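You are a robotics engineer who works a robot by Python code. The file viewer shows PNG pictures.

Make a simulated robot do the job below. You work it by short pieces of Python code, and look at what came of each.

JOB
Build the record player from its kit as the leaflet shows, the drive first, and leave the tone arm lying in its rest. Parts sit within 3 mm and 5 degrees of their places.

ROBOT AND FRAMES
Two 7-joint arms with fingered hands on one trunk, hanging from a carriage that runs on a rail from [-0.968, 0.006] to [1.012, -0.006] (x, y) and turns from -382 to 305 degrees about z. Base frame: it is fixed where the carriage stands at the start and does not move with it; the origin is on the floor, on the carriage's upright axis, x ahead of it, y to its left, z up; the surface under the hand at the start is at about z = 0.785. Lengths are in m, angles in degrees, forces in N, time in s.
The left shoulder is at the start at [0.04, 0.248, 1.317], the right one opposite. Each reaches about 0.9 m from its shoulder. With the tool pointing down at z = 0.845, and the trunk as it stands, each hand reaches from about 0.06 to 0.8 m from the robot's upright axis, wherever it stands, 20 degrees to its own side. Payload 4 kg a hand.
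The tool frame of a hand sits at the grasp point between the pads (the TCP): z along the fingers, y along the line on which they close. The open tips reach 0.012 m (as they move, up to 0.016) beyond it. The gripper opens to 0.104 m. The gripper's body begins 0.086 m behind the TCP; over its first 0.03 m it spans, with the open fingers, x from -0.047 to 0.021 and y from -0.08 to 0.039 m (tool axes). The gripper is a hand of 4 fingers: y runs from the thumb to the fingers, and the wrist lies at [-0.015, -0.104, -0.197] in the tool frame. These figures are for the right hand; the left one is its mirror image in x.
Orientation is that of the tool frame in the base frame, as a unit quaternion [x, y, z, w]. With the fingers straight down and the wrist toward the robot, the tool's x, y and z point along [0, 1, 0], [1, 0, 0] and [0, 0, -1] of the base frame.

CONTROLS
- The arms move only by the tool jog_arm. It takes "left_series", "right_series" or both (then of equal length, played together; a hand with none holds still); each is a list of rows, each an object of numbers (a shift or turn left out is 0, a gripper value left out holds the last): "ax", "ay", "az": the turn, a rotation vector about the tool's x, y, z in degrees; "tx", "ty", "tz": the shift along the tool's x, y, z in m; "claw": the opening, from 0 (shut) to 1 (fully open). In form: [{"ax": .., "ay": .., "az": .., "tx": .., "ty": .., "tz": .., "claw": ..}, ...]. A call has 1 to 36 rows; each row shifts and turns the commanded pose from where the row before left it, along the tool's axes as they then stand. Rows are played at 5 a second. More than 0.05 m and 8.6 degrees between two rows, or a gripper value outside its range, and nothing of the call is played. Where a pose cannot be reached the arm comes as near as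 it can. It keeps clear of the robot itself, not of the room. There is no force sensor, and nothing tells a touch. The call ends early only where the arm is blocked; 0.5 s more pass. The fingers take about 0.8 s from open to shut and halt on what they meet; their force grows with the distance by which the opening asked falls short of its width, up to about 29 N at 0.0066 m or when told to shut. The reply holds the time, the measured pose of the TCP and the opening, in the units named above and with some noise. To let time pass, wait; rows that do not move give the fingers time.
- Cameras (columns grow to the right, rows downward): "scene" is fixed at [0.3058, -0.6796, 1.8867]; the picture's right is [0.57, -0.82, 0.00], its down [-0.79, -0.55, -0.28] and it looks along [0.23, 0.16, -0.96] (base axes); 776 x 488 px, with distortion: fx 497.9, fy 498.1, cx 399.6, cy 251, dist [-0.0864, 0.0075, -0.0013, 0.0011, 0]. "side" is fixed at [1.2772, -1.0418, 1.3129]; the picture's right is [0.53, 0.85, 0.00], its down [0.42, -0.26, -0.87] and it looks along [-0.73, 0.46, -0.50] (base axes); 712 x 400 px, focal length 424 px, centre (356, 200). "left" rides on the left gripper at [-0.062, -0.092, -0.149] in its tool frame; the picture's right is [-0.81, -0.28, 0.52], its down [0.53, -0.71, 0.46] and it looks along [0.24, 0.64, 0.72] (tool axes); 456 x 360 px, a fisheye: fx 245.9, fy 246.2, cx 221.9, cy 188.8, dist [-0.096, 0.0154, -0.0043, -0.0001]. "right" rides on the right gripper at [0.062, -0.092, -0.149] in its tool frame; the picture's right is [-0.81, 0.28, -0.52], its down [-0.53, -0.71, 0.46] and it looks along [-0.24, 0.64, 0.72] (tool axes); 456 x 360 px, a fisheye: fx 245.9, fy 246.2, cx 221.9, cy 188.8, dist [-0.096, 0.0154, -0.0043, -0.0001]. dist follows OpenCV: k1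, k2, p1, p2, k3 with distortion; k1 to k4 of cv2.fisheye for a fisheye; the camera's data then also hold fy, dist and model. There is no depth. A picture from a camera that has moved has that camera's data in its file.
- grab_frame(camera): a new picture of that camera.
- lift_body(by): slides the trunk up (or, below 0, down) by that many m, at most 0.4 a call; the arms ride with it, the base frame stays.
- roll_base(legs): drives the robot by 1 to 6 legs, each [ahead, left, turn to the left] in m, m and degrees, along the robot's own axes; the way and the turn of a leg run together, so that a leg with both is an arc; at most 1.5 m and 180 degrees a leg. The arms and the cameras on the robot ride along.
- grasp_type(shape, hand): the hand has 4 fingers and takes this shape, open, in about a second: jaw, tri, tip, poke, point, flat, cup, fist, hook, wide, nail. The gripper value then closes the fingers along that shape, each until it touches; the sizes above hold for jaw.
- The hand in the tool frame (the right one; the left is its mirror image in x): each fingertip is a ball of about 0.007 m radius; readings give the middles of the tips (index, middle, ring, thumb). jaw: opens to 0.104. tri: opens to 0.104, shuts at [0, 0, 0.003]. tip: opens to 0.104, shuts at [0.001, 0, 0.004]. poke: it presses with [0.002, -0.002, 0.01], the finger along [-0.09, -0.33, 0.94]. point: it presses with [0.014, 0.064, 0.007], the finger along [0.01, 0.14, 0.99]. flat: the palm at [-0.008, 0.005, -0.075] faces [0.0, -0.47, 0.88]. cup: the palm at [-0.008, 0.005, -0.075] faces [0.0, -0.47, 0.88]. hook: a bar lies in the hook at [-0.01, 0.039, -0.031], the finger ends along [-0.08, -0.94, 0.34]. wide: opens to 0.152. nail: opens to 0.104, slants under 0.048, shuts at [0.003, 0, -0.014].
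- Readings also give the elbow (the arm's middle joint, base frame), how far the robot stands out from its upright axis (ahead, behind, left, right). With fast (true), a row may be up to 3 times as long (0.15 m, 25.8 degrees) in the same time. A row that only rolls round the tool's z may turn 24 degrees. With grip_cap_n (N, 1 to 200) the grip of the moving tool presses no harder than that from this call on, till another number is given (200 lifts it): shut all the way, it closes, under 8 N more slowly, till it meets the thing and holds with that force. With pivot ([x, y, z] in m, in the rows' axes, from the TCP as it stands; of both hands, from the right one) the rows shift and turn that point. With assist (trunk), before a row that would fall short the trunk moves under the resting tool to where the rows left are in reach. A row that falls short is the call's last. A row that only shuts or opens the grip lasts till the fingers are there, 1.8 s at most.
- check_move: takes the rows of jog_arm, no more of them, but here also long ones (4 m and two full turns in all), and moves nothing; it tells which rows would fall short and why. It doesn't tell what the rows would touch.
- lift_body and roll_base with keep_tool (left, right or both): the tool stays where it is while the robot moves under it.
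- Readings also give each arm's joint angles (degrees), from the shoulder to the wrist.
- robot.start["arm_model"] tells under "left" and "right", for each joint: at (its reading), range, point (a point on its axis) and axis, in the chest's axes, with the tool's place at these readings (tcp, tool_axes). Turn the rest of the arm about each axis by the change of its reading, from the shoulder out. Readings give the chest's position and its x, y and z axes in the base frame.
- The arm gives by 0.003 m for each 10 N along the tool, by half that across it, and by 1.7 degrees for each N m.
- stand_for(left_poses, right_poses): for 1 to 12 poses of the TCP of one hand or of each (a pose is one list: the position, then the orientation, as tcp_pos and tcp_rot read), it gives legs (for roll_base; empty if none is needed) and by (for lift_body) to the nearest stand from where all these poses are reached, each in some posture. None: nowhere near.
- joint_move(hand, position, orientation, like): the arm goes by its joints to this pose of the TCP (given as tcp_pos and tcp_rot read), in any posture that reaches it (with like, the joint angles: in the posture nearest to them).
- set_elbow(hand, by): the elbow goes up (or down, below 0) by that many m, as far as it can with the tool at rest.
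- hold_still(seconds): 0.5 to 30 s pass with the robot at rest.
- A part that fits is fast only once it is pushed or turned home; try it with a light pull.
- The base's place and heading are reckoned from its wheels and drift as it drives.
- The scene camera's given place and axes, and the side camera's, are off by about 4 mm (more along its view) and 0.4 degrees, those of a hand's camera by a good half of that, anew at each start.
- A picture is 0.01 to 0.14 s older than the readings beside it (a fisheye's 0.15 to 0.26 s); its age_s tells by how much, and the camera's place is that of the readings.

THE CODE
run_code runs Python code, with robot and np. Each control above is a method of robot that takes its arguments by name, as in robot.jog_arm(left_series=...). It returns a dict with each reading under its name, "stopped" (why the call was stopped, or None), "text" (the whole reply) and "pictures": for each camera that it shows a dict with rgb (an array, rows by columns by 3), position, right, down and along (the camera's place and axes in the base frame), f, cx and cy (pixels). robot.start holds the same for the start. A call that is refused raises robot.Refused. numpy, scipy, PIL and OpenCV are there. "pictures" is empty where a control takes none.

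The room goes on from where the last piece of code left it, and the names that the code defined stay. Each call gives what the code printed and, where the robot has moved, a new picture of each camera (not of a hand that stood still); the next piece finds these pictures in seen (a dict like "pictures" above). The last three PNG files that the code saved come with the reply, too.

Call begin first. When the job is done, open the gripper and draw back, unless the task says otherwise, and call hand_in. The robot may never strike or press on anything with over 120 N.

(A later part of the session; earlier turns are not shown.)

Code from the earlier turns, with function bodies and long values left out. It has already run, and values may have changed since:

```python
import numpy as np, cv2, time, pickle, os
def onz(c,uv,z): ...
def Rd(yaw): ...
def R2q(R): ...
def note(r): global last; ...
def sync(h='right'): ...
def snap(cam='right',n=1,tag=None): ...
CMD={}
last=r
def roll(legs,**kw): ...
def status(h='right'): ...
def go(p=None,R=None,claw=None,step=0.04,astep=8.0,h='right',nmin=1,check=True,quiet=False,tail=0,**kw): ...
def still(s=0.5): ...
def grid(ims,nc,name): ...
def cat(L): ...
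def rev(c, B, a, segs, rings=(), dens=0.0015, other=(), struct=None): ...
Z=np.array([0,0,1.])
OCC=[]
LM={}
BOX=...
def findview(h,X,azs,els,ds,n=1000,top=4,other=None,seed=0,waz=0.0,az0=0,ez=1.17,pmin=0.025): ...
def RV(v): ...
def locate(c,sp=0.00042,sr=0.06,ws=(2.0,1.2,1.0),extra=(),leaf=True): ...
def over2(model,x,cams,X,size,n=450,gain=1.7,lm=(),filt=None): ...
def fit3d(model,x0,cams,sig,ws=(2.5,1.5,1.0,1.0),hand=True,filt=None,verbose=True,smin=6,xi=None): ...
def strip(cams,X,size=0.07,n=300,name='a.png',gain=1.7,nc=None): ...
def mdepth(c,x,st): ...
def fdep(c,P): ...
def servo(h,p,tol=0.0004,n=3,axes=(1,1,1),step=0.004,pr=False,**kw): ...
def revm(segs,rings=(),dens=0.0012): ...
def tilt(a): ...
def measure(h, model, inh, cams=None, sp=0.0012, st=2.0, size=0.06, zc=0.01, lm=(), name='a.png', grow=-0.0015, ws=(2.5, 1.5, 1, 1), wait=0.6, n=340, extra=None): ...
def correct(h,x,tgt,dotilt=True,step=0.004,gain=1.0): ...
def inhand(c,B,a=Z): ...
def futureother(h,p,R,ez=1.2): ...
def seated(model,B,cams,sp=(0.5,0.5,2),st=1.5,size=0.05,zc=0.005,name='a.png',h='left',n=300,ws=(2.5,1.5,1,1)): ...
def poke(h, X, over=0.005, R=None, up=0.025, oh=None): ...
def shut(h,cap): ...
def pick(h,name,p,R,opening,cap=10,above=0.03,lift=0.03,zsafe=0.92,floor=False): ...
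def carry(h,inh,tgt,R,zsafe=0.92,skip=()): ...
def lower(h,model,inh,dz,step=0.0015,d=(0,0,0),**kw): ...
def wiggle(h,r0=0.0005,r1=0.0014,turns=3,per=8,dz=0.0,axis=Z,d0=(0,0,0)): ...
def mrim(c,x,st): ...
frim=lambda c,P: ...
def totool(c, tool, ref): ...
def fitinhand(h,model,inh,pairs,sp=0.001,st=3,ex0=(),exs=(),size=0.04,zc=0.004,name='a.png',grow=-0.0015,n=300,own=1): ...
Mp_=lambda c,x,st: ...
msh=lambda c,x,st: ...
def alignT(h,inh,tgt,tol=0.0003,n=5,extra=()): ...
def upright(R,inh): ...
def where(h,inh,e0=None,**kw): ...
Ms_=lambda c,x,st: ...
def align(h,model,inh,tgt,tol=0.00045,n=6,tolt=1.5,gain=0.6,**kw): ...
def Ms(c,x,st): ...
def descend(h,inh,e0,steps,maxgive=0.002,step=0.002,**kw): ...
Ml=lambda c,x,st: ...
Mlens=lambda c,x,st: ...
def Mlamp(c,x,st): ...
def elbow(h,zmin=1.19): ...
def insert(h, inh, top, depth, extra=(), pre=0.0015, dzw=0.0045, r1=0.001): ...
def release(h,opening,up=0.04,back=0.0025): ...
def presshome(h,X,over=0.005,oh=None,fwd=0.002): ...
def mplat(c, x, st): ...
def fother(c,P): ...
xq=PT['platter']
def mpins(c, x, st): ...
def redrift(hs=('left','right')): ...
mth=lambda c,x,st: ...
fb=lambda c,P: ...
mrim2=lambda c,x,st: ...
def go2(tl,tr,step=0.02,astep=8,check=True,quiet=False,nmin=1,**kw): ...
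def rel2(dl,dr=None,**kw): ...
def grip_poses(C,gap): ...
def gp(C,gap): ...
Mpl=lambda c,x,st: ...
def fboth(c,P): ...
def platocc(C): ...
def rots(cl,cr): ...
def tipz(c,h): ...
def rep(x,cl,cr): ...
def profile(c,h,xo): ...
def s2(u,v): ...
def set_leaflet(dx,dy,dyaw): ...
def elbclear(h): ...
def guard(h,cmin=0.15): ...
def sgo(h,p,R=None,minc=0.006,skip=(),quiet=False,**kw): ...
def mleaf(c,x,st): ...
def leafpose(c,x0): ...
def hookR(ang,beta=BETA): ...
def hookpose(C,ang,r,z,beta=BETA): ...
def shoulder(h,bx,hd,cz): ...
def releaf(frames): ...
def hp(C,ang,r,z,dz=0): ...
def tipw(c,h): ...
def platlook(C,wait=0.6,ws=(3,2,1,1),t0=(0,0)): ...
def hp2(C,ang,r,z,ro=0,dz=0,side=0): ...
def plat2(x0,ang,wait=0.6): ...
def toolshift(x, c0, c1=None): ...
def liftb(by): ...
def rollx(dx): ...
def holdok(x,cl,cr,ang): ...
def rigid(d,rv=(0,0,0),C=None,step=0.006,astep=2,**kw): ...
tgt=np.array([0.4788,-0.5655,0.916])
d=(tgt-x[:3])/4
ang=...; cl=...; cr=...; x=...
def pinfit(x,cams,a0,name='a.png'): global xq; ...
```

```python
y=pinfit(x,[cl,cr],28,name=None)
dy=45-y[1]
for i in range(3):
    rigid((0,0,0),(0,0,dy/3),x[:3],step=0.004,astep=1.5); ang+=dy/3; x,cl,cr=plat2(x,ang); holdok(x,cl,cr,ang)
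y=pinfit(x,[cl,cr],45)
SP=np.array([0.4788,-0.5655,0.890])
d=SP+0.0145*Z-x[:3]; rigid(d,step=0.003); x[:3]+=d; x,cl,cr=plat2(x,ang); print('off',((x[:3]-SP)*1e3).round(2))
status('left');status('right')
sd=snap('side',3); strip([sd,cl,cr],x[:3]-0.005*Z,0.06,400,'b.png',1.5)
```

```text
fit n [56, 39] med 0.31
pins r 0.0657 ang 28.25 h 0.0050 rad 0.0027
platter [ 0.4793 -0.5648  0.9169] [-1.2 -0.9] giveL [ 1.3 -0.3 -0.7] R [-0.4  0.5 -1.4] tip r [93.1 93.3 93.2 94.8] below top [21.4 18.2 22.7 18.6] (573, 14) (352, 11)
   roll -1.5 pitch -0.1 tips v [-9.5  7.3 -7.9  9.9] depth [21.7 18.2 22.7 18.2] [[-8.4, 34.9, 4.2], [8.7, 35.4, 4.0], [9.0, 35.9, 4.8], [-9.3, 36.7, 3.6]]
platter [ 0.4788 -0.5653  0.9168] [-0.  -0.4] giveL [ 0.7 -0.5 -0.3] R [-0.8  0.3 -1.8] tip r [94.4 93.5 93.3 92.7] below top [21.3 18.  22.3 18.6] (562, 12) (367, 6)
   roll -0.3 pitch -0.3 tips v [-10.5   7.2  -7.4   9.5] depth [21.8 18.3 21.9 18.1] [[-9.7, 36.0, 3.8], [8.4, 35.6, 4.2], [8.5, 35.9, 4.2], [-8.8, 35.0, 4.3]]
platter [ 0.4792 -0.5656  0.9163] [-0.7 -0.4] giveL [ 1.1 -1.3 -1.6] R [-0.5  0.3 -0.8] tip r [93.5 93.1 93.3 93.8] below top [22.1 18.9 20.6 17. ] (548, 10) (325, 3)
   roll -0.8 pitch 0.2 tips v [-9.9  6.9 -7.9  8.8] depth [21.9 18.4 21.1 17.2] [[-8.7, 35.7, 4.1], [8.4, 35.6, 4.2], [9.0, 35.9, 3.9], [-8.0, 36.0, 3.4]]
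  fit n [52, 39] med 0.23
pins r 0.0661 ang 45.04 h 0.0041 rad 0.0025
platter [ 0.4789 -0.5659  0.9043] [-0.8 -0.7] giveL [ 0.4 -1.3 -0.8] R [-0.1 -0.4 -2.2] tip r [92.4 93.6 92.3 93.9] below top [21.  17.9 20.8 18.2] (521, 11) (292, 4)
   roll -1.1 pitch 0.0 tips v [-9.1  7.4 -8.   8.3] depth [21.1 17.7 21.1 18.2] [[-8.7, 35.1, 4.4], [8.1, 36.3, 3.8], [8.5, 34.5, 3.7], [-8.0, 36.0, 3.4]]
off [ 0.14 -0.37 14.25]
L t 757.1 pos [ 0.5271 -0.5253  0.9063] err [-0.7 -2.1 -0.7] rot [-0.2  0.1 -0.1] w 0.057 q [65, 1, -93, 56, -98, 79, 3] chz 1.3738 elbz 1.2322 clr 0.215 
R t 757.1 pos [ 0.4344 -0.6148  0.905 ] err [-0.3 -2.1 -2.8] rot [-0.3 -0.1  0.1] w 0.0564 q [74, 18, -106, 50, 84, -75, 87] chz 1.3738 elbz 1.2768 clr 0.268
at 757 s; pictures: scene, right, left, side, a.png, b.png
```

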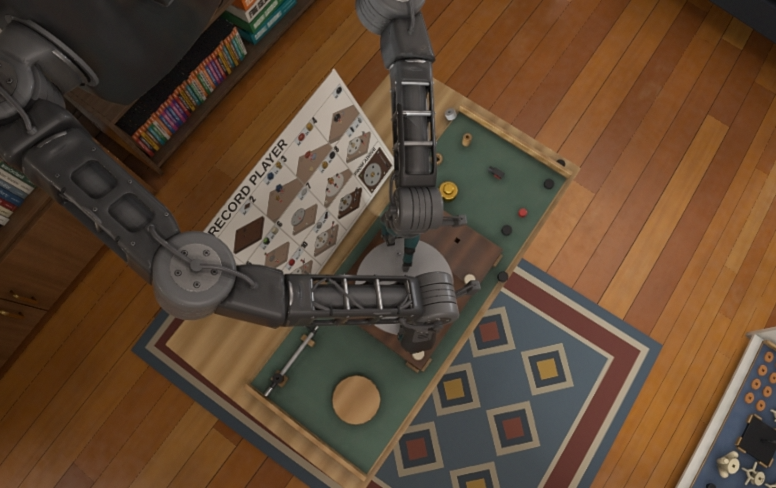

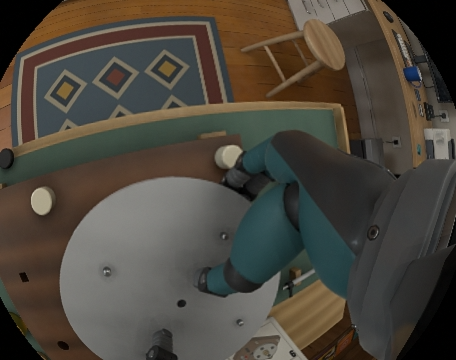

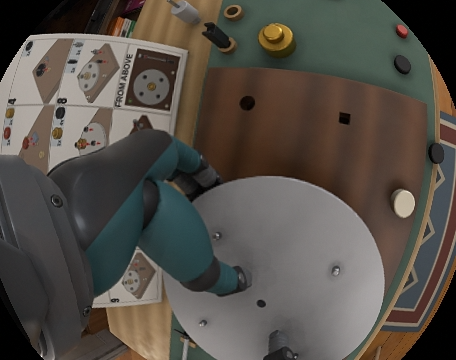

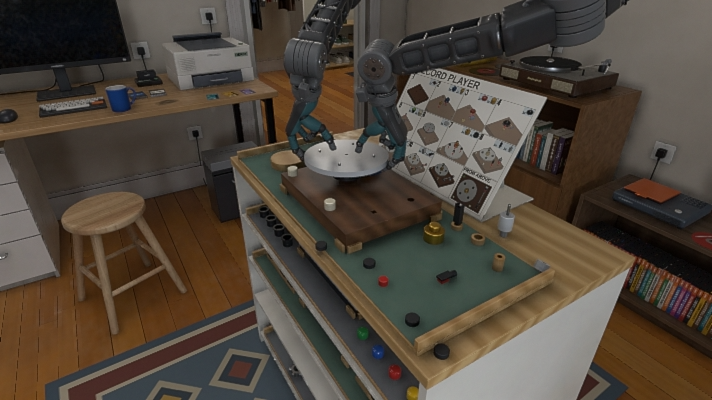

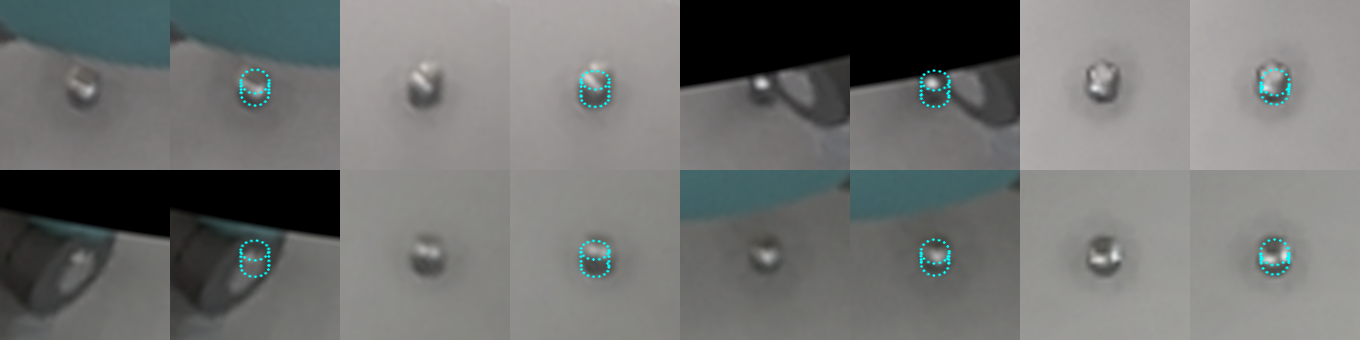

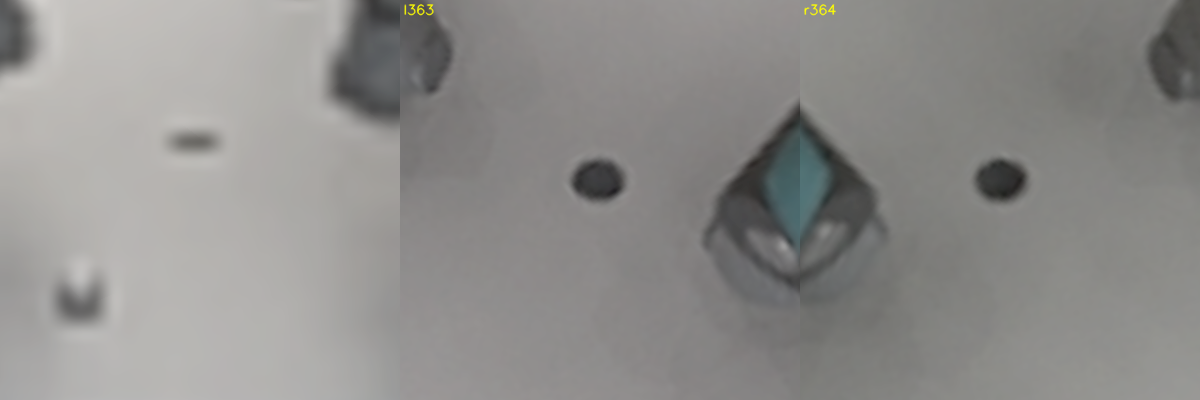

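```python
def bot(x): return x[:3]-0.012*(RV([x[3],x[4],0])@Z)
d=(SP-bot(x))*[1,1,0]; rigid(d-0.001*Z,step=0.002); x[:3]+=d-0.001*Z; x,cl,cr=plat2(x,ang); print('off',((bot(x)-SP)*1e3).round(2))
for i in range(3):
    d=(SP-bot(x))*[0.5,0.5,0]*(i==0)-0.0015*Z; z0=x[2]
    rigid(d,step=0.001); x[:3]+=d; x,cl,cr=plat2(x,ang); print('off',((bot(x)-SP)*1e3).round(2))
    if np.hypot(*x[3:5])>3: break
```

```text
platter [ 0.4786 -0.5651  0.9039] [-0.3 -0.5] giveL [ 0.9 -0.6 -0.6] R [ 0.1 -0.2 -1.6] tip r [93.1 94.3 92.2 93.2] below top [21.5 18.4 20.9 18.3] (514, 11) (294, 4)
   roll -0.6 pitch -0.1 tips v [-9.2  7.3 -8.2  9.2] depth [21.8 18.5 20.7 18. ] [[-8.7, 35.1, 4.4], [8.1, 36.3, 3.8], [8.5, 34.5, 3.7], [-9.0, 35.6, 3.9]]
off [-0.05  0.34  1.92]
platter [ 0.4784 -0.5653  0.9022] [-0.  -0.1] giveL [ 1.1 -1.4 -0.5] R [-0.8  0.7 -1.9] tip r [93.7 93.7 92.6 93.2] below top [21.2 17.1 21.5 18.4] (509, 11) (289, 4)
   roll -0.1 pitch -0.1 tips v [-10.2   7.1  -7.9  10.3] depth [21.3 17.2 21.4 18.3] [[-8.9, 35.7, 3.9], [8.9, 35.5, 3.2], [9.5, 35.1, 3.7], [-9.0, 35.6, 3.9]]
off [-0.34  0.22  0.25]
platter [ 0.4783 -0.5649  0.9015] [-0.6 -0.6] giveL [ 0.5 -0.4 -0.6] R [-0.7  0.5 -2.3] tip r [94.1 94.7 92.6 93.4] below top [20.5 18.6 22.7 19.6] (512, 11) (286, 4)
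   roll -0.9 pitch -0.0 tips v [-9.2  7.4 -7.8  9.7] depth [20.7 18.5 22.8 19.4] [[-8.4, 35.3, 2.5], [8.3, 36.6, 3.2], [8.8, 35.1, 3.9], [-9.0, 35.6, 3.9]]
off [-0.37  0.45 -0.54]
platter [ 0.4786 -0.5648  0.8994] [-0.1  0.2] giveL [ 0.7 -0.8 -0.9] R [-0.7  0.6 -1.3] tip r [92.7 94.6 93.7 93.2] below top [21.6 18.5 21.6 18.4] (501, 11) (291, 4)
   roll 0.1 pitch 0.3 tips v [-9.6  8.4 -7.6  9.5] depth [21.2 18.1 22.  18.8] [[-8.8, 35.1, 4.2], [9.5, 37.0, 3.5], [8.9, 36.2, 3.9], [-8.5, 35.5, 4.4]]
off [-0.27  0.64 -2.58]
at 762 s; pictures: scene, right, left, side
```

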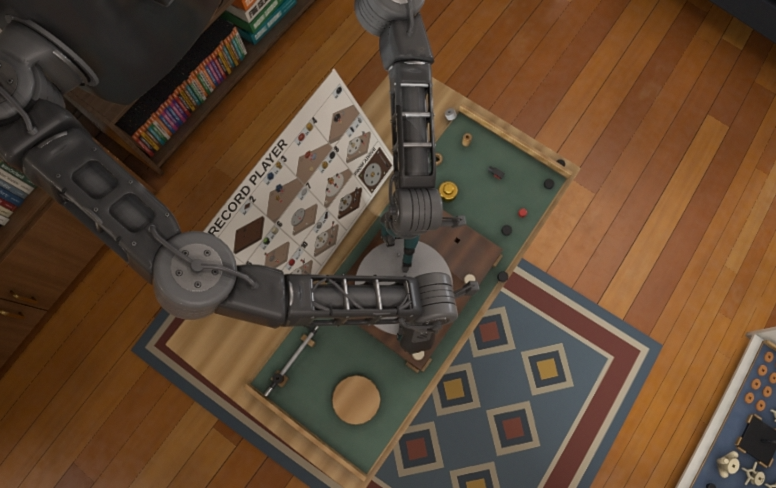

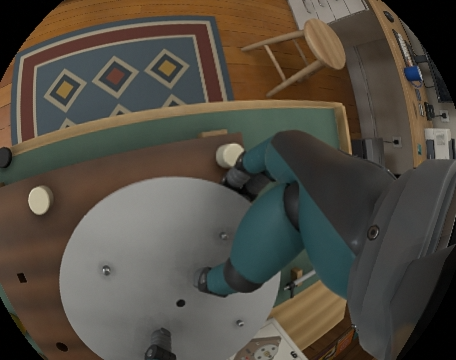

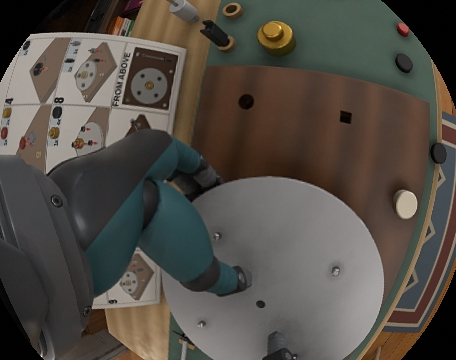

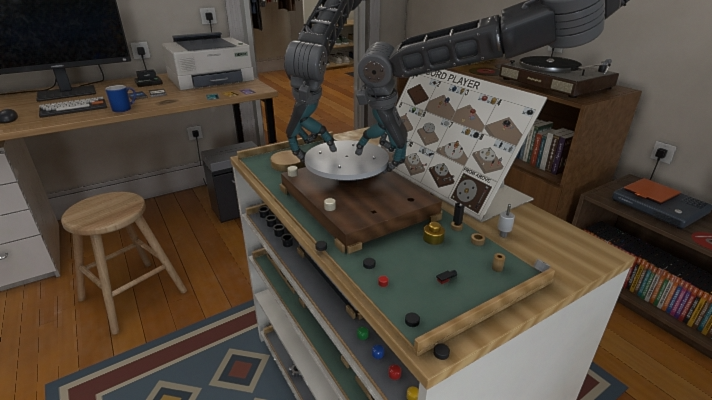

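```python
for i,dz_ in enumerate((0.002,0.003,0.005,0.006,0.006)):
    d=(SP-bot(x))*[0.4,0.4,0]-dz_*Z; z0=x[2]
    rigid(d,step=0.0015); x[:3]+=d; x,cl,cr=plat2(x,ang); print('off',((bot(x)-SP)*1e3).round(2))
    T=np.vstack([tipw(cl,'left'),tipw(cr,'right')])
    if np.hypot(*x[3:5])>3 or (x[2]-T[:,2]).mean()>0.0218: print('hung'); break
sd=snap('side',3); strip([sd,cl,cr],x[:3]-0.005*Z,0.06,400,'b.png',1.5)
status('left');status('right')
```

```text
platter [ 0.4784 -0.5649  0.8968] [-0.9 -0.9] giveL [ 1.  -1.  -1.1] R [-0.6  0.5 -2. ] tip r [93.5 94.6 93.7 94.2] below top [21.4 18.  21.8 18.2] (497, 11) (289, 4)
   roll -1.2 pitch -0.0 tips v [-9.2  7.7 -8.   9.4] depth [21.6 17.9 21.9 18. ] [[-7.8, 36.0, 4.2], [9.5, 37.0, 3.5], [8.9, 36.2, 3.9], [-8.9, 36.3, 3.6]]
off [-0.21  0.42 -5.24]
platter [ 0.4781 -0.5651  0.8945] [-0.6 -0.7] giveL [ 0.9 -0.6 -0. ] R [-0.7  0.6 -1.9] tip r [93.9 95.2 92.7 93.3] below top [21.7 17.7 21.8 19.4] (498, 11) (285, 3)
   roll -0.9 pitch -0.1 tips v [-10.    7.8  -7.2   8.8] depth [22.  17.7 21.8 19.2] [[-8.7, 36.0, 4.7], [9.5, 37.0, 3.5], [7.8, 35.5, 3.9], [-8.4, 36.2, 4.3]]
off [-0.6   0.27 -7.49]
platter [ 0.4793 -0.5655  0.8894] [1.3 1.3] giveL [ 0.8 -0.8 -0.1] R [-0.3  0.4 -1.5] tip r [93.2 94.6 94.7 93.7] below top [21.7 17.7 21.8 18.9] (511, 11) (269, 2)
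   roll 1.8 pitch 0.0 tips v [-9.1  8.6 -6.5  9.3] depth [21.4 18.  21.6 19.2] [[-8.7, 36.0, 4.7], [9.5, 37.0, 3.5], [7.7, 37.3, 3.5], [-8.4, 36.2, 4.3]]
off [  0.19   0.25 -12.6 ]
platter [ 0.4791 -0.5656  0.8835] [-0.1 -0.5] giveL [ 1.1 -0.7  0.1] R [-0.1  0.2 -1.7] tip r [93.7 94.9 94.  93.6] below top [20.3 17.7 22.1 19.3] (512, 11) (231, 3)
   roll -0.4 pitch -0.3 tips v [-10.    8.5  -8.5   9. ] depth [20.9 18.1 21.7 18.7] [[-9.2, 35.4, 3.4], [9.5, 37.0, 3.5], [9.4, 36.4, 3.6], [-8.4, 36.2, 4.3]]
off [  0.4   -0.13 -18.45]
platter [ 0.4794 -0.5655  0.8778] [ 0.  -0.3] giveL [ 1.5 -0.2  0.1] R [ 0.1  0.1 -1. ] tip r [92.5 93.4 93.5 93.8] below top [21.6 17.8 21.7 18.9] (511, 11) (225, 3)
   roll -0.2 pitch -0.2 tips v [-9.1  7.7 -7.8  9. ] depth [22.  18.1 21.4 18.5] [[-8.8, 34.8, 5.1], [8.4, 35.3, 4.1], [8.7, 35.9, 4.0], [-8.4, 36.2, 4.3]]
off [  0.61  -0.03 -24.17]
L t 772.5 pos [ 0.5276 -0.5237  0.8797] err [-0.1 -0.3  0.2] rot [-0.3  0.2  0. ] w 0.0565 q [63, -1, -94, 52, -99, 77, 1] chz 1.3738 elbz 1.2224 clr 0.200 
R t 772.5 pos [ 0.4355 -0.613   0.8798] err [ 0.8 -0.1 -0.5] rot [-0.2 -0.2  0.1] w 0.0563 q [71, 16, -105, 45, 84, -73, 85] chz 1.3738 elbz 1.2608 clr 0.253
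at 772 s; pictures: scene, right, left, side, b.png
```

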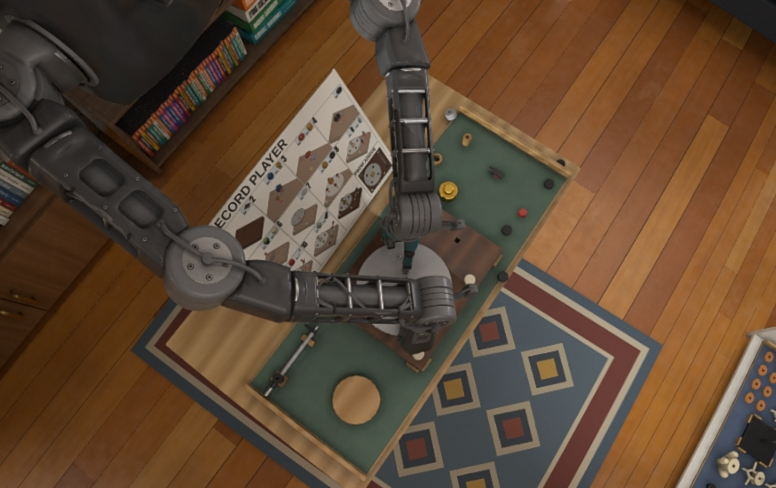

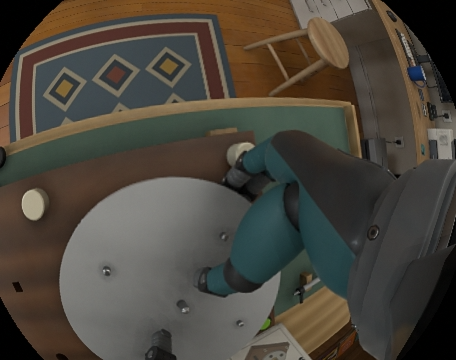

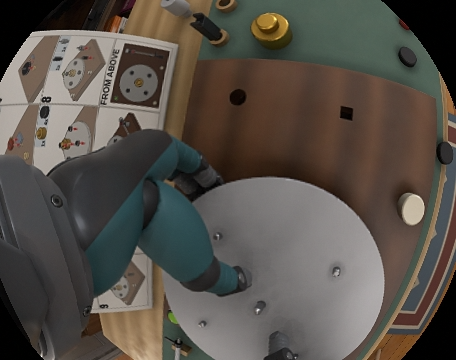

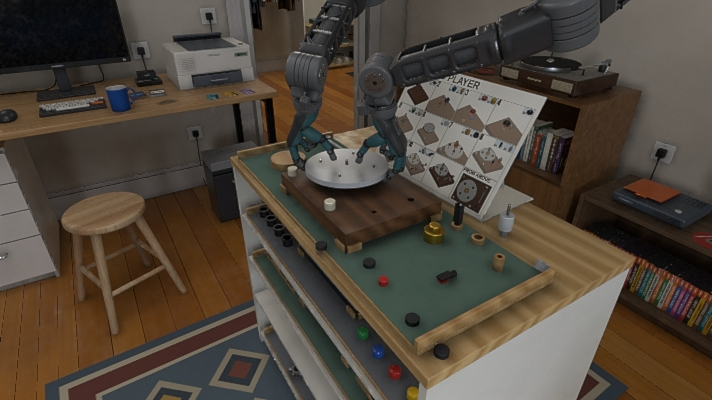

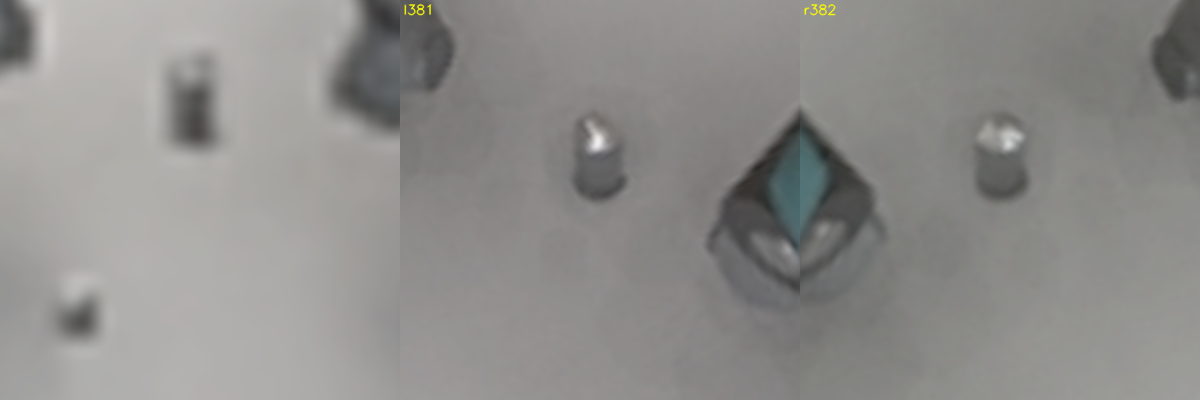

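```python
y=pinfit(x,[cl,cr],45,name=None)
for i,dz_ in enumerate((0.004,0.002,0.0015,0.0015)):
    d=(SP-bot(x))*[0.4,0.4,0]*(i==0)-dz_*Z
    rigid(d,step=0.0015); x[:3]+=d; x[2]=max(x[2],0.872); x,cl,cr=plat2(x,ang); print('off',((bot(x)-SP)*1e3).round(2))
y=pinfit(x,[cl,cr],45,name=None)
for hh,c in(('left',cl),('right',cr)):
    p,R=c['tool']; print(hh,[(p+R@np.array(t)).round(4) for t in last[hh+'_fingertips']])
```

```text
fit n [48, 32] med 0.26
pins r 0.0662 ang 45.19 h 0.0046 rad 0.0025
platter [ 0.4785 -0.5654  0.8737] [-0. -0.] giveL [ 1.1 -0.9  0.1] R [-0.6  0.7 -1.1] tip r [94.4 93.4 93.5 93.7] below top [21.7 18.1 21.8 18.8] (525, 12) (217, 2)
   roll -0.0 pitch 0.0 tips v [-9.6  7.6 -8.6  9.5] depth [21.7 18.1 21.9 18.8] [[-8.6, 36.8, 4.1], [8.9, 35.9, 4.4], [9.9, 36.0, 3.9], [-8.4, 36.2, 4.3]]
off [ -0.25   0.09 -28.31]
platter [ 0.4786 -0.5652  0.8715] [ 0.1 -0.2] giveL [ 1.2 -0.7  0.1] R [-0.2  0.3 -1.5] tip r [93.4 93.3 93.8 93.9] below top [21.3 17.9 22.  18.9] (513, 12) (207, 2)
   roll -0.1 pitch -0.2 tips v [-9.8  7.5 -9.2  8.9] depth [21.7 18.2 21.6 18.6] [[-8.8, 35.9, 4.5], [8.9, 35.9, 4.4], [9.9, 36.0, 3.9], [-8.4, 36.2, 4.3]]
off [ -0.13   0.31 -30.52]
platter [ 0.4782 -0.5656  0.8715] [0.6 0. ] giveL [ 0.4 -0.5  0.7] R [-0.8 -0.3 -1. ] tip r [93.2 93.6 92.8 93.4] below top [21.  17.1 22.4 18.9] (513, 12) (218, 2)
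   roll 0.4 pitch -0.4 tips v [-9.5  6.5 -7.6  8.6] depth [21.6 17.8 21.7 18.3] [[-8.9, 34.9, 3.7], [7.5, 35.0, 2.7], [8.2, 34.9, 4.3], [-8.4, 35.1, 3.7]]
off [ -0.63  -0.01 -30.54]
platter [ 0.4778 -0.5654  0.8714] [ 0.4 -0.2] giveL [ 0.8 -0.7  1.3] R [-1.  -0.1 -0.1] tip r [93.4 92.9 92.3 92.8] below top [21.8 20.3 23.2 19.9] (512, 12) (212, 2)
   roll 0.1 pitch -0.4 tips v [-10.2   6.1  -8.4   8.5] depth [22.4 21.  22.5 19.2] [[-8.8, 34.8, 3.8], [7.5, 35.6, 5.3], [8.9, 34.6, 4.7], [-8.4, 34.9, 4.5]]
off [ -0.94   0.19 -30.6 ]
  fit n [46, 50] med 0.33
pins r 0.0660 ang 45.10 h 0.0047 rad 0.0025
left [array([ 0.5509, -0.5073,  0.8496]), array([ 0.5394, -0.4958,  0.8511]), array([ 0.5335, -0.4981,  0.9266]), array([ 0.5068, -0.549 ,  0.8875])]
right [array([ 0.4185, -0.6361,  0.8482]), array([ 0.4062, -0.6244,  0.8515]), array([ 0.4078, -0.6194,  0.927 ]), array([ 0.4584, -0.5923,  0.8871])]
at 778 s; pictures: scene, right, left, side
```

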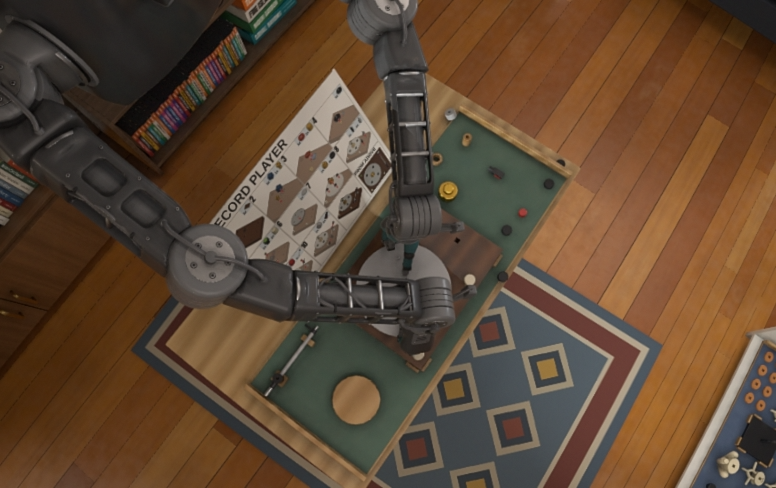

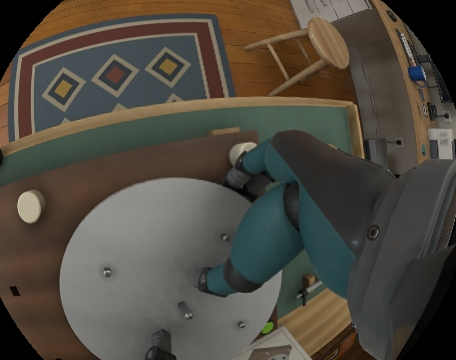

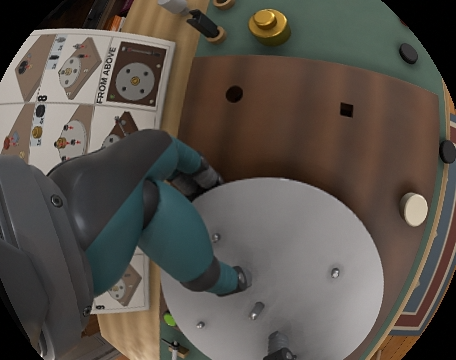

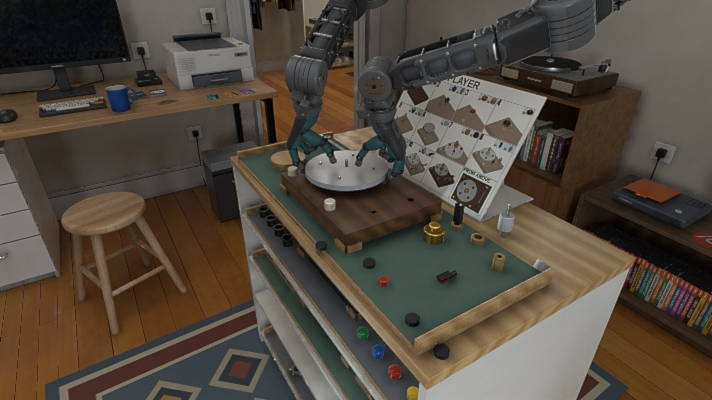

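```python
def spread(dr,dz=0,**kw):
    u=np.array([np.cos(np.radians(ang)),np.sin(np.radians(ang)),0]); rel2(u*dr+dz*Z,-u*dr+dz*Z,quiet=True,**kw)
spread(0.007,step=0.002); x,cl,cr=plat2(x,ang)
rigid((0,0,0),(0,0,-18),x[:3],step=0.004,astep=2); ang-=18; x,cl,cr=plat2(x,ang); y=pinfit(x,[cl,cr],45,name=None)
spread(0.012,0.002,step=0.003); x,cl,cr=plat2(x,ang)
for hh,c in(('left',cl),('right',cr)):
    p,R=c['tool']; print(hh,[(p+R@np.array(t)).round(4) for t in last[hh+'_fingertips']])
```

```text
platter [ 0.478  -0.5651  0.8713] [-0.2 -0.2] giveL [ 0.8 -1.6  1.4] R [ 0.6 -0.4 -0.7] tip r [ 99.5  99.3 100.1  99.1] below top [21.6 19.3 23.8 20.4] (517, 12) (187, 1)
   roll -0.2 pitch 0.0 tips v [-10.9   4.9 -10.2   7.2] depth [21.7 19.3 23.8 20.4] [[-8.8, 34.8, 3.8], [7.1, 35.4, 4.3], [9.3, 35.7, 4.0], [-8.4, 34.9, 4.5]]
platter [ 0.478  -0.5647  0.8714] [-0.6 -0.1] giveL [ 0.6 -0.6  1.7] R [-0.9 -0.8 -0.9] tip r [ 99.9  99.8 101.4 100.3] below top [21.4 19.1 23.9 20.6] (537, 18) (277, 10)
   roll -0.5 pitch 0.2 tips v [-10.3   5.4 -10.    7.4] depth [21.2 18.8 24.3 20.8] [[-8.8, 34.8, 3.8], [7.1, 35.4, 4.3], [9.3, 35.7, 4.0], [-8.4, 34.9, 4.5]]
  fit n [90, 46] med 0.2
pins r 0.0660 ang 44.77 h 0.0050 rad 0.0028
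platter [ 0.4782 -0.5645  0.8715] [-0.9  0.1] giveL [ 1.7 -0.3  1.2] R [ 0.1 -1.2  0.3] tip r [112.7 112.6 113.  111.8] below top [20.1 17.7 20.9 17.6] (520, 18) (276, 9)
   roll -0.8 pitch 0.5 tips v [-10.7   5.1 -10.9   6.5] depth [19.1 16.6 22.1 18.5] [[-8.8, 34.8, 3.8], [7.1, 35.4, 4.3], [9.3, 35.7, 4.0], [-8.4, 34.9, 4.5]]
left [array([ 0.5832, -0.5235,  0.8515]), array([ 0.5763, -0.5093,  0.8538]), array([ 0.5694, -0.5094,  0.9285]), array([ 0.5284, -0.5496,  0.8893])]
right [array([ 0.3827, -0.6248,  0.8507]), array([ 0.3756, -0.6089,  0.854 ]), array([ 0.379 , -0.6045,  0.9295]), array([ 0.4354, -0.5946,  0.8893])]
at 785 s; pictures: scene, right, left, side
```

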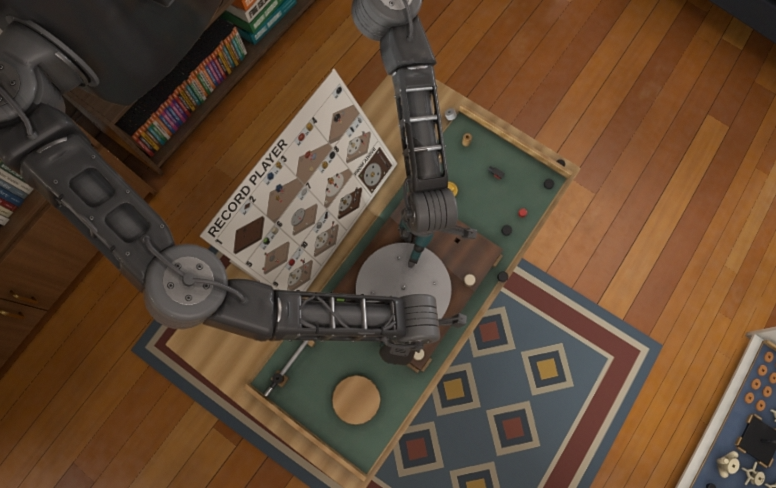

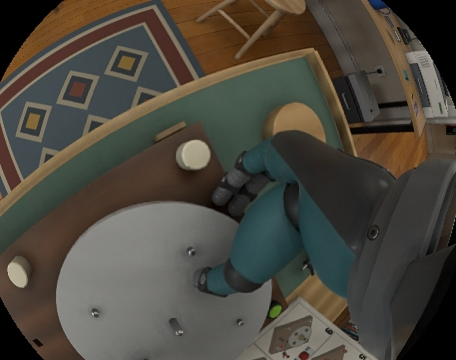

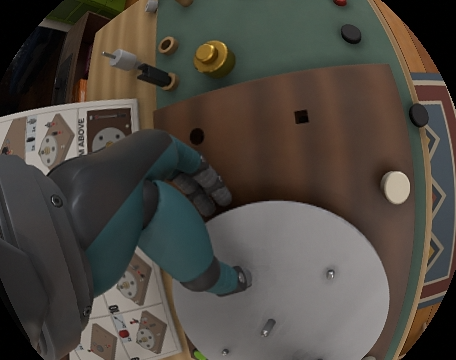

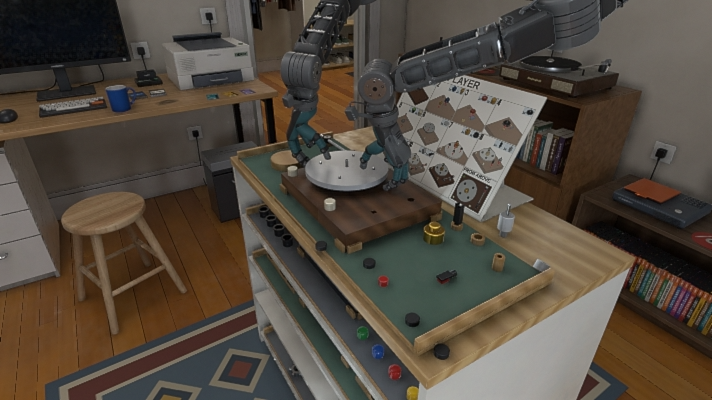

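```python
spread(0.003,0.03,step=0.008); spread(0.03,0.05,step=0.02)
xpl=x.copy()
liftb(0.2); still(0.5); sync('left'); sync('right'); status('left'); status('right')
print(last['text'])
```

```text
lift 0.2 chest 1.3723 -> 1.5697 t 790.2
L t 790.8 pos [ 0.5863 -0.5171  1.1533] err [0. 0. 0.] rot [0. 0. 0.] w 0.0567 q [70, 12, -93, 70, -96, 86, -12] chz 1.5697 elbz 1.4603 clr 0.409 
R t 790.8 pos [ 0.3771 -0.6222  1.1523] err [0. 0. 0.] rot [0. 0. 0.] w 0.0564 q [80, 29, -106, 60, 88, -79, 102] chz 1.5697 elbz 1.5109 clr 0.487 
clock: 790.8
left_tcp_pos: [0.5863, -0.5171, 1.1533]
left_tcp_rot: [0.481, 0.831, -0.178, -0.217]
left_width: 0.0567
left_shape: tri
left_fingertips: [[-0.0088, 0.0348, 0.0038], [0.0071, 0.0354, 0.0043], [0.0244, -0.0072, -0.055], [-0.0002, -0.0362, 0.0032]]
left_joint angles: [70.4, 11.7, -92.6, 69.9, -96.3, 85.5, -11.8]
left_elbow: [0.8621, -0.3111, 1.4603]
right_tcp_pos: [0.3771, -0.6222, 1.1523]
right_tcp_rot: [0.805, -0.524, 0.06, -0.272]
right_width: 0.0564
right_shape: tri
right_fingertips: [[0.0093, 0.0357, 0.004], [-0.0084, 0.0349, 0.0045], [-0.0249, -0.0071, -0.0563], [-0.0009, -0.0356, 0.0029]]
right_joint angles: [79.5, 29.3, -105.6, 59.8, 88.3, -79.3, 101.8]
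right_elbow: [0.2004, -0.3774, 1.5109]
trunk travel left (down, up): [-0.694, 0.069]
robot x, y, heading: [0.5409, -0.0051, -83.4]
stands out: [0.705, 0.094, 0.354, 0.457]
chest position: [0.5407, -0.0026, 1.5697]
chest axes: [[0.1198, -0.9928, 0.0], [0.9928, 0.1198, 0.0], [0.0, 0.0, 1.0]]
at 791 s; pictures: scene, right, left, side
```

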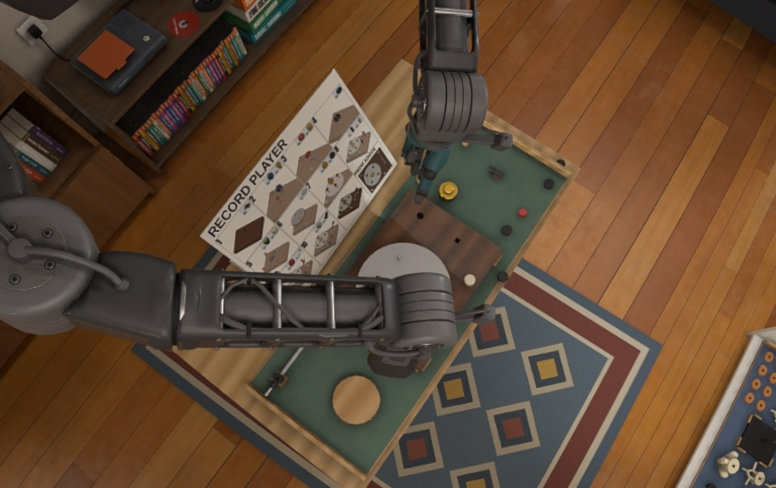

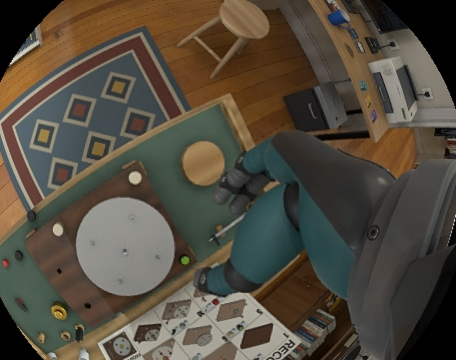

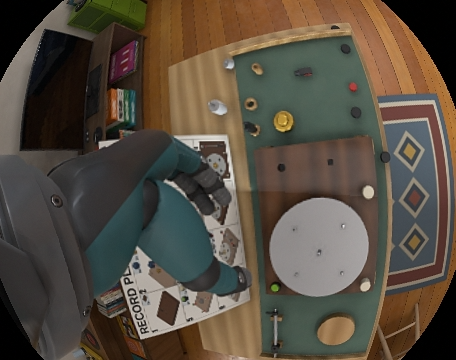

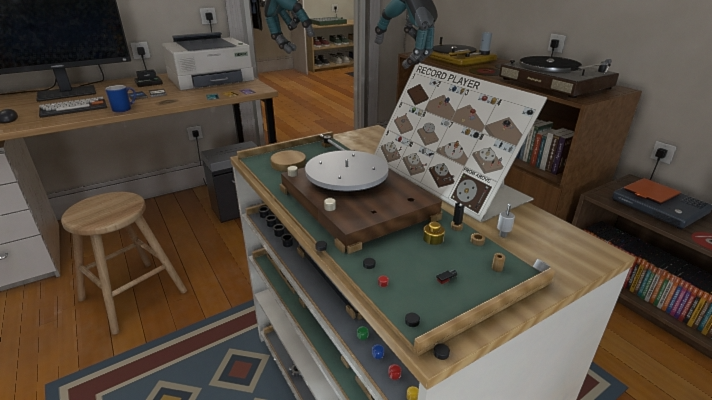

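```python
def jm(h,p,R,like):
    r=note(robot.joint_move(hand=h,position=[float(a) for a in p],orientation=R2q(R),like=[float(a) for a in like])); still(0.5)
    if r['stopped']: print(r['stopped']); sync(h)
    else: CMD[h]=(np.array(p,float),R)
    status(h)
go([0.28,-0.55,1.2],Rd(-70),h='right')
go([0.76,-0.55,1.2],None,h='left')
jm('left',[0.78,-0.55,1.2],Rd(-105),[72,51,-92,103,48,-49,48])
```

```text
R t 793.6 pos [ 0.2802 -0.5516  1.201 ] err [ 0.2 -1.6  1. ] rot [ 0.1 -0.1  0.1] w 0.0564 q [93, 73, -121, 112, 49, -34, 50] chz 1.567 elbz 1.559 clr 0.407 
L t 795.0 pos [ 0.759  -0.5504  1.1988] err [-1.  -0.4 -1.2] rot [ 0.   0.1 -0.1] w 0.0567 q [75, 31, -90, 74, -93, 90, -27] chz 1.567 elbz 1.4933 clr 0.469 
L t 799.4 pos [ 0.7796 -0.5494  1.1998] err [-0.4  0.6 -0.2] rot [ 0.2 -0.1 -0.1] w 0.0567 q [68, 51, -88, 102, 48, -48, 43] chz 1.5674 elbz 1.4824 clr 0.412
at 799 s; pictures: scene, right, left, side
```

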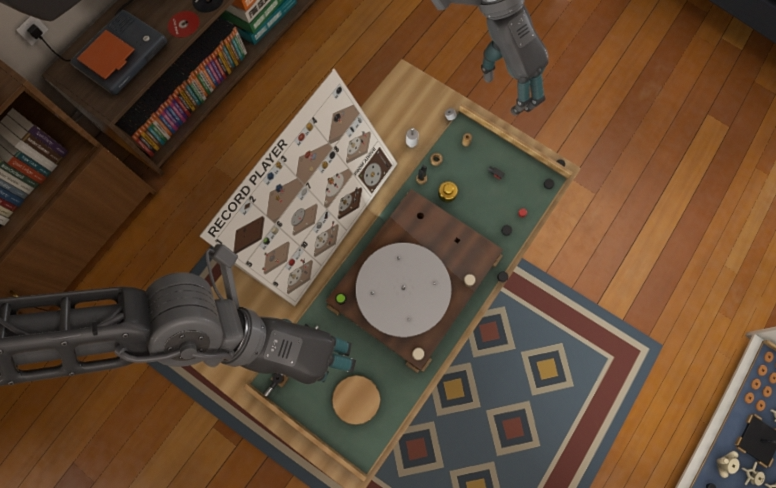

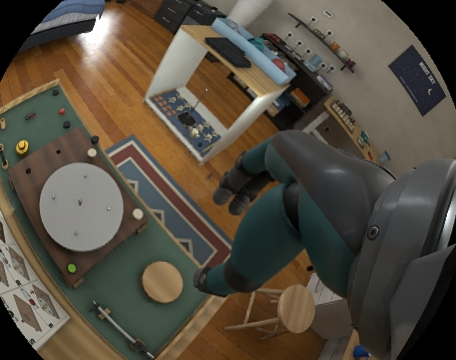

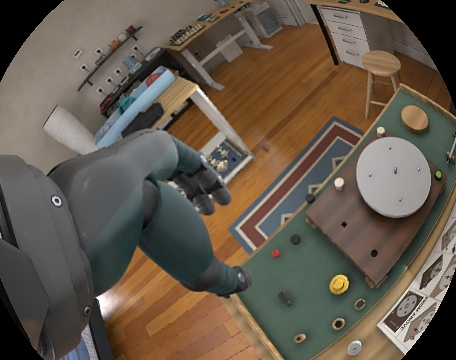

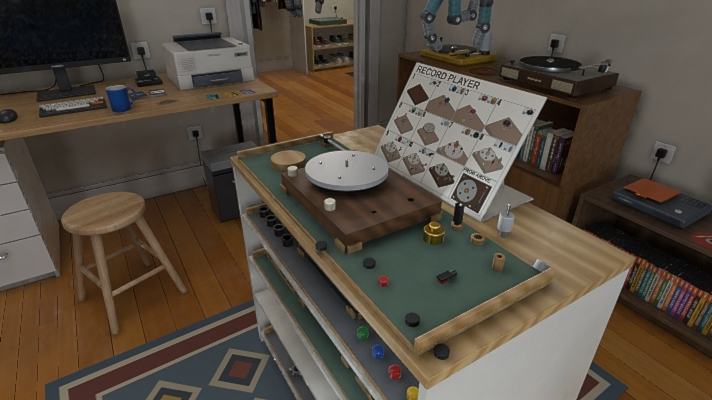

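```python
h_=np.radians(last['robot x, y, heading'][2]); dx=0.60-last['robot x, y, heading'][0]
roll([[float(dx*np.cos(h_)),float(-dx*np.sin(h_)),0.0],[0.0,0.0,-7.5]])
liftb(-0.24); still(0.5); sync('left'); sync('right'); status('left'); status('right')
for k in('motor','idler_in','pulley_in','sub_in'): LM.pop(k,None)
XPL=np.array([0.4786,-0.5653,0.8715])
OCC[:]=platocc(XPL)
OCC[:]=[(XPL+r*np.array([np.cos(t),np.sin(t),0])-0.006*Z,rr) for r,n,rr in((0.094,48,0.0095),(0.08,28,0.014),(0.06,20,0.014),(0.04,14,0.014),(0.018,7,0.014)) for t in np.arange(n)*2*np.pi/n]
BOX['platter']=(0.376,0.581,-0.668,-0.463,0.879); BOX['spindle']=(0.455,0.503,-0.59,-0.54,0.892); BOX['stand']=(0.18,0.29,-0.67,-0.56,0.82)
ds=redrift()
```

```text
None [0.5409, -0.0051, -83.4] -> [0.5992, -0.0015, -90.3] [0.6008, -0.0034, 1.5667] [[-0.0077, -1.0, 0.0], [1.0, -0.0077, 0.0], [0.0, 0.0, 1.0]]
[0.2722, -0.5129, 1.2008] [0.994, 0.109, 0.001, -0.002]
lift -0.24 chest 1.5667 -> 1.3275 t 805.3
L t 805.8 pos [ 0.7675 -0.577   0.9609] err [0. 0. 0.] rot [0. 0. 0.] w 0.0567 q [68, 51, -89, 102, 48, -48, 43] chz 1.3275 elbz 1.2401 clr 0.296 
R t 805.8 pos [ 0.2713 -0.5143  0.9615] err [0. 0. 0.] rot [0. 0. 0.] w 0.0564 q [94, 73, -122, 112, 49, -34, 50] chz 1.3275 elbz 1.318 clr 0.229 
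l397 tool [ 0.7678 -0.5764  0.9603] -cmd [ 0.29  0.61 -0.6 ] [-0.08 -0.1  -0.  ] -avg [-0.21  0.51 -0.14] q (641, 0, 0.09)
    [-0.21  0.51 -0.14] [-0.08 -0.13 -0.01]
r398 tool [ 0.2714 -0.5132  0.9608] -cmd [ 0.06  1.08 -0.71] [-0.04 -0.04  0.02] -avg [-0.07  0.7  -0.34] q (404, 6, 0.08)
    [-0.07  0.7  -0.34] [ 0.04 -0.01 -0.02]
at 807 s; pictures: scene, right, left, side
```

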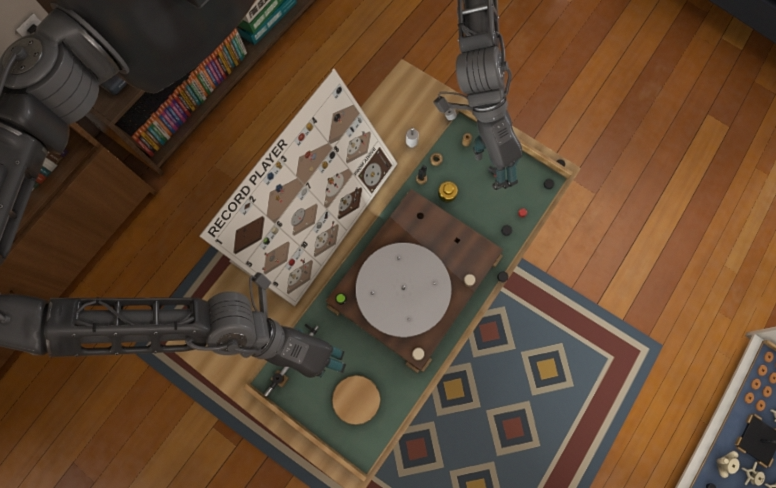

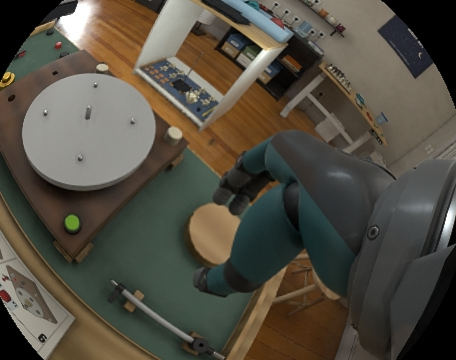

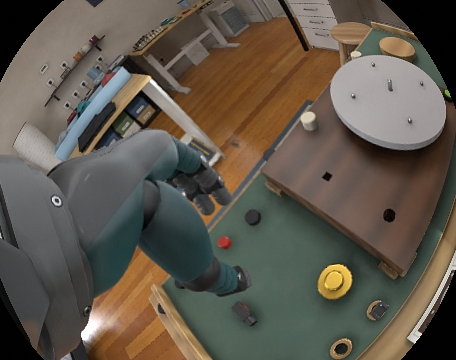

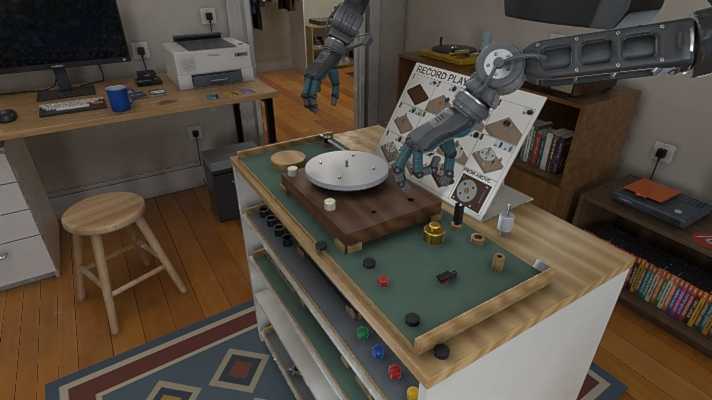

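```python
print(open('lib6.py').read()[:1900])
fo=futureother('left',[0.479,-0.565,0.885],Rd(-115))
vs=findview('right',XPL+0.008*Z,(-40,50),(15,40),(0.15,0.22),n=1500,top=5,other=fo)
```

```text
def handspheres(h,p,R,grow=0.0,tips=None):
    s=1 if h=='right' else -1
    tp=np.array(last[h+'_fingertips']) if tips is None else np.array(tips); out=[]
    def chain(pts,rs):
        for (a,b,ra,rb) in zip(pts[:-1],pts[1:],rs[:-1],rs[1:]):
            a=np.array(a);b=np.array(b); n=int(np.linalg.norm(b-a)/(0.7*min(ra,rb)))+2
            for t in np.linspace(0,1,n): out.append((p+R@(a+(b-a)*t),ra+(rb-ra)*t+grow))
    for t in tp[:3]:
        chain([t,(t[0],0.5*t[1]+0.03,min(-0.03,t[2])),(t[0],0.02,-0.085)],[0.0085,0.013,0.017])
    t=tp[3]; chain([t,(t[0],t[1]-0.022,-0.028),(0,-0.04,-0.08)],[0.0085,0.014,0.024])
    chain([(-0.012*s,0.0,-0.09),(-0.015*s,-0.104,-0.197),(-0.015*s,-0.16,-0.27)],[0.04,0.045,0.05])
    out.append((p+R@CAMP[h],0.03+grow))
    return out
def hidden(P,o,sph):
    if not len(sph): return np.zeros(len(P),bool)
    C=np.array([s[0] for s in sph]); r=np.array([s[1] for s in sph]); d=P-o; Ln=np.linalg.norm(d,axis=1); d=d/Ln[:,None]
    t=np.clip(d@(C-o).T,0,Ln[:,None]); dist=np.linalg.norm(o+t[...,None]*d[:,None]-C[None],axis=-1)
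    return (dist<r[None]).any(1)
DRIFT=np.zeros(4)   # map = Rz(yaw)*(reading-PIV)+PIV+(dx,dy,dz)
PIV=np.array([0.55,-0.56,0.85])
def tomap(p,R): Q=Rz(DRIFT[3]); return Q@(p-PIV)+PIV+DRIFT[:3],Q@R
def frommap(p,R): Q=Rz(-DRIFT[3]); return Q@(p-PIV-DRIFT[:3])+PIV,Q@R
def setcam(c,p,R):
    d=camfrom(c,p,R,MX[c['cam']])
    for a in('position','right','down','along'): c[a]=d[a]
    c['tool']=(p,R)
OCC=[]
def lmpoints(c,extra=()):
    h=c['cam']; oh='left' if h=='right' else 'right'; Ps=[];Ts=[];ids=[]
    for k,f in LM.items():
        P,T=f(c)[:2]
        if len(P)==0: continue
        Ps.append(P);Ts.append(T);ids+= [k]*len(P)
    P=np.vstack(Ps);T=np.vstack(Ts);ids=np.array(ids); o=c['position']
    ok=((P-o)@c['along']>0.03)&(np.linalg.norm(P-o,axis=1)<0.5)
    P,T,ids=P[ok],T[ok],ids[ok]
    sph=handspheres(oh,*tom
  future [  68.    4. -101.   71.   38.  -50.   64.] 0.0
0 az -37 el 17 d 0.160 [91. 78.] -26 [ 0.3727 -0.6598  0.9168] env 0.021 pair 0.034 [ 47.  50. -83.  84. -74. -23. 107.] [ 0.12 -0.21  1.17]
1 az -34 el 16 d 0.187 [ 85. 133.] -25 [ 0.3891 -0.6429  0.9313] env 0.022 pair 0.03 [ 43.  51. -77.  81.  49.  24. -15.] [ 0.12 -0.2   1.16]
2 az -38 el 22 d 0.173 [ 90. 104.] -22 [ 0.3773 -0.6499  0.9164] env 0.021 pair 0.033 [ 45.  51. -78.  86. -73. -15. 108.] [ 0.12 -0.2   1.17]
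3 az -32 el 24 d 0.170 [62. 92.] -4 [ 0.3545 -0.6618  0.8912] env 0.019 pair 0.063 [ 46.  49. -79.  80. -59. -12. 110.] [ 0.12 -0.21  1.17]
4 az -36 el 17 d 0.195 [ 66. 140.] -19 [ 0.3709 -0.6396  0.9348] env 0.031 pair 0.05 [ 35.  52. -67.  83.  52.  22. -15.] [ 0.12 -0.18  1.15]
at 807 s; pictures: none, as the robot has not moved
```

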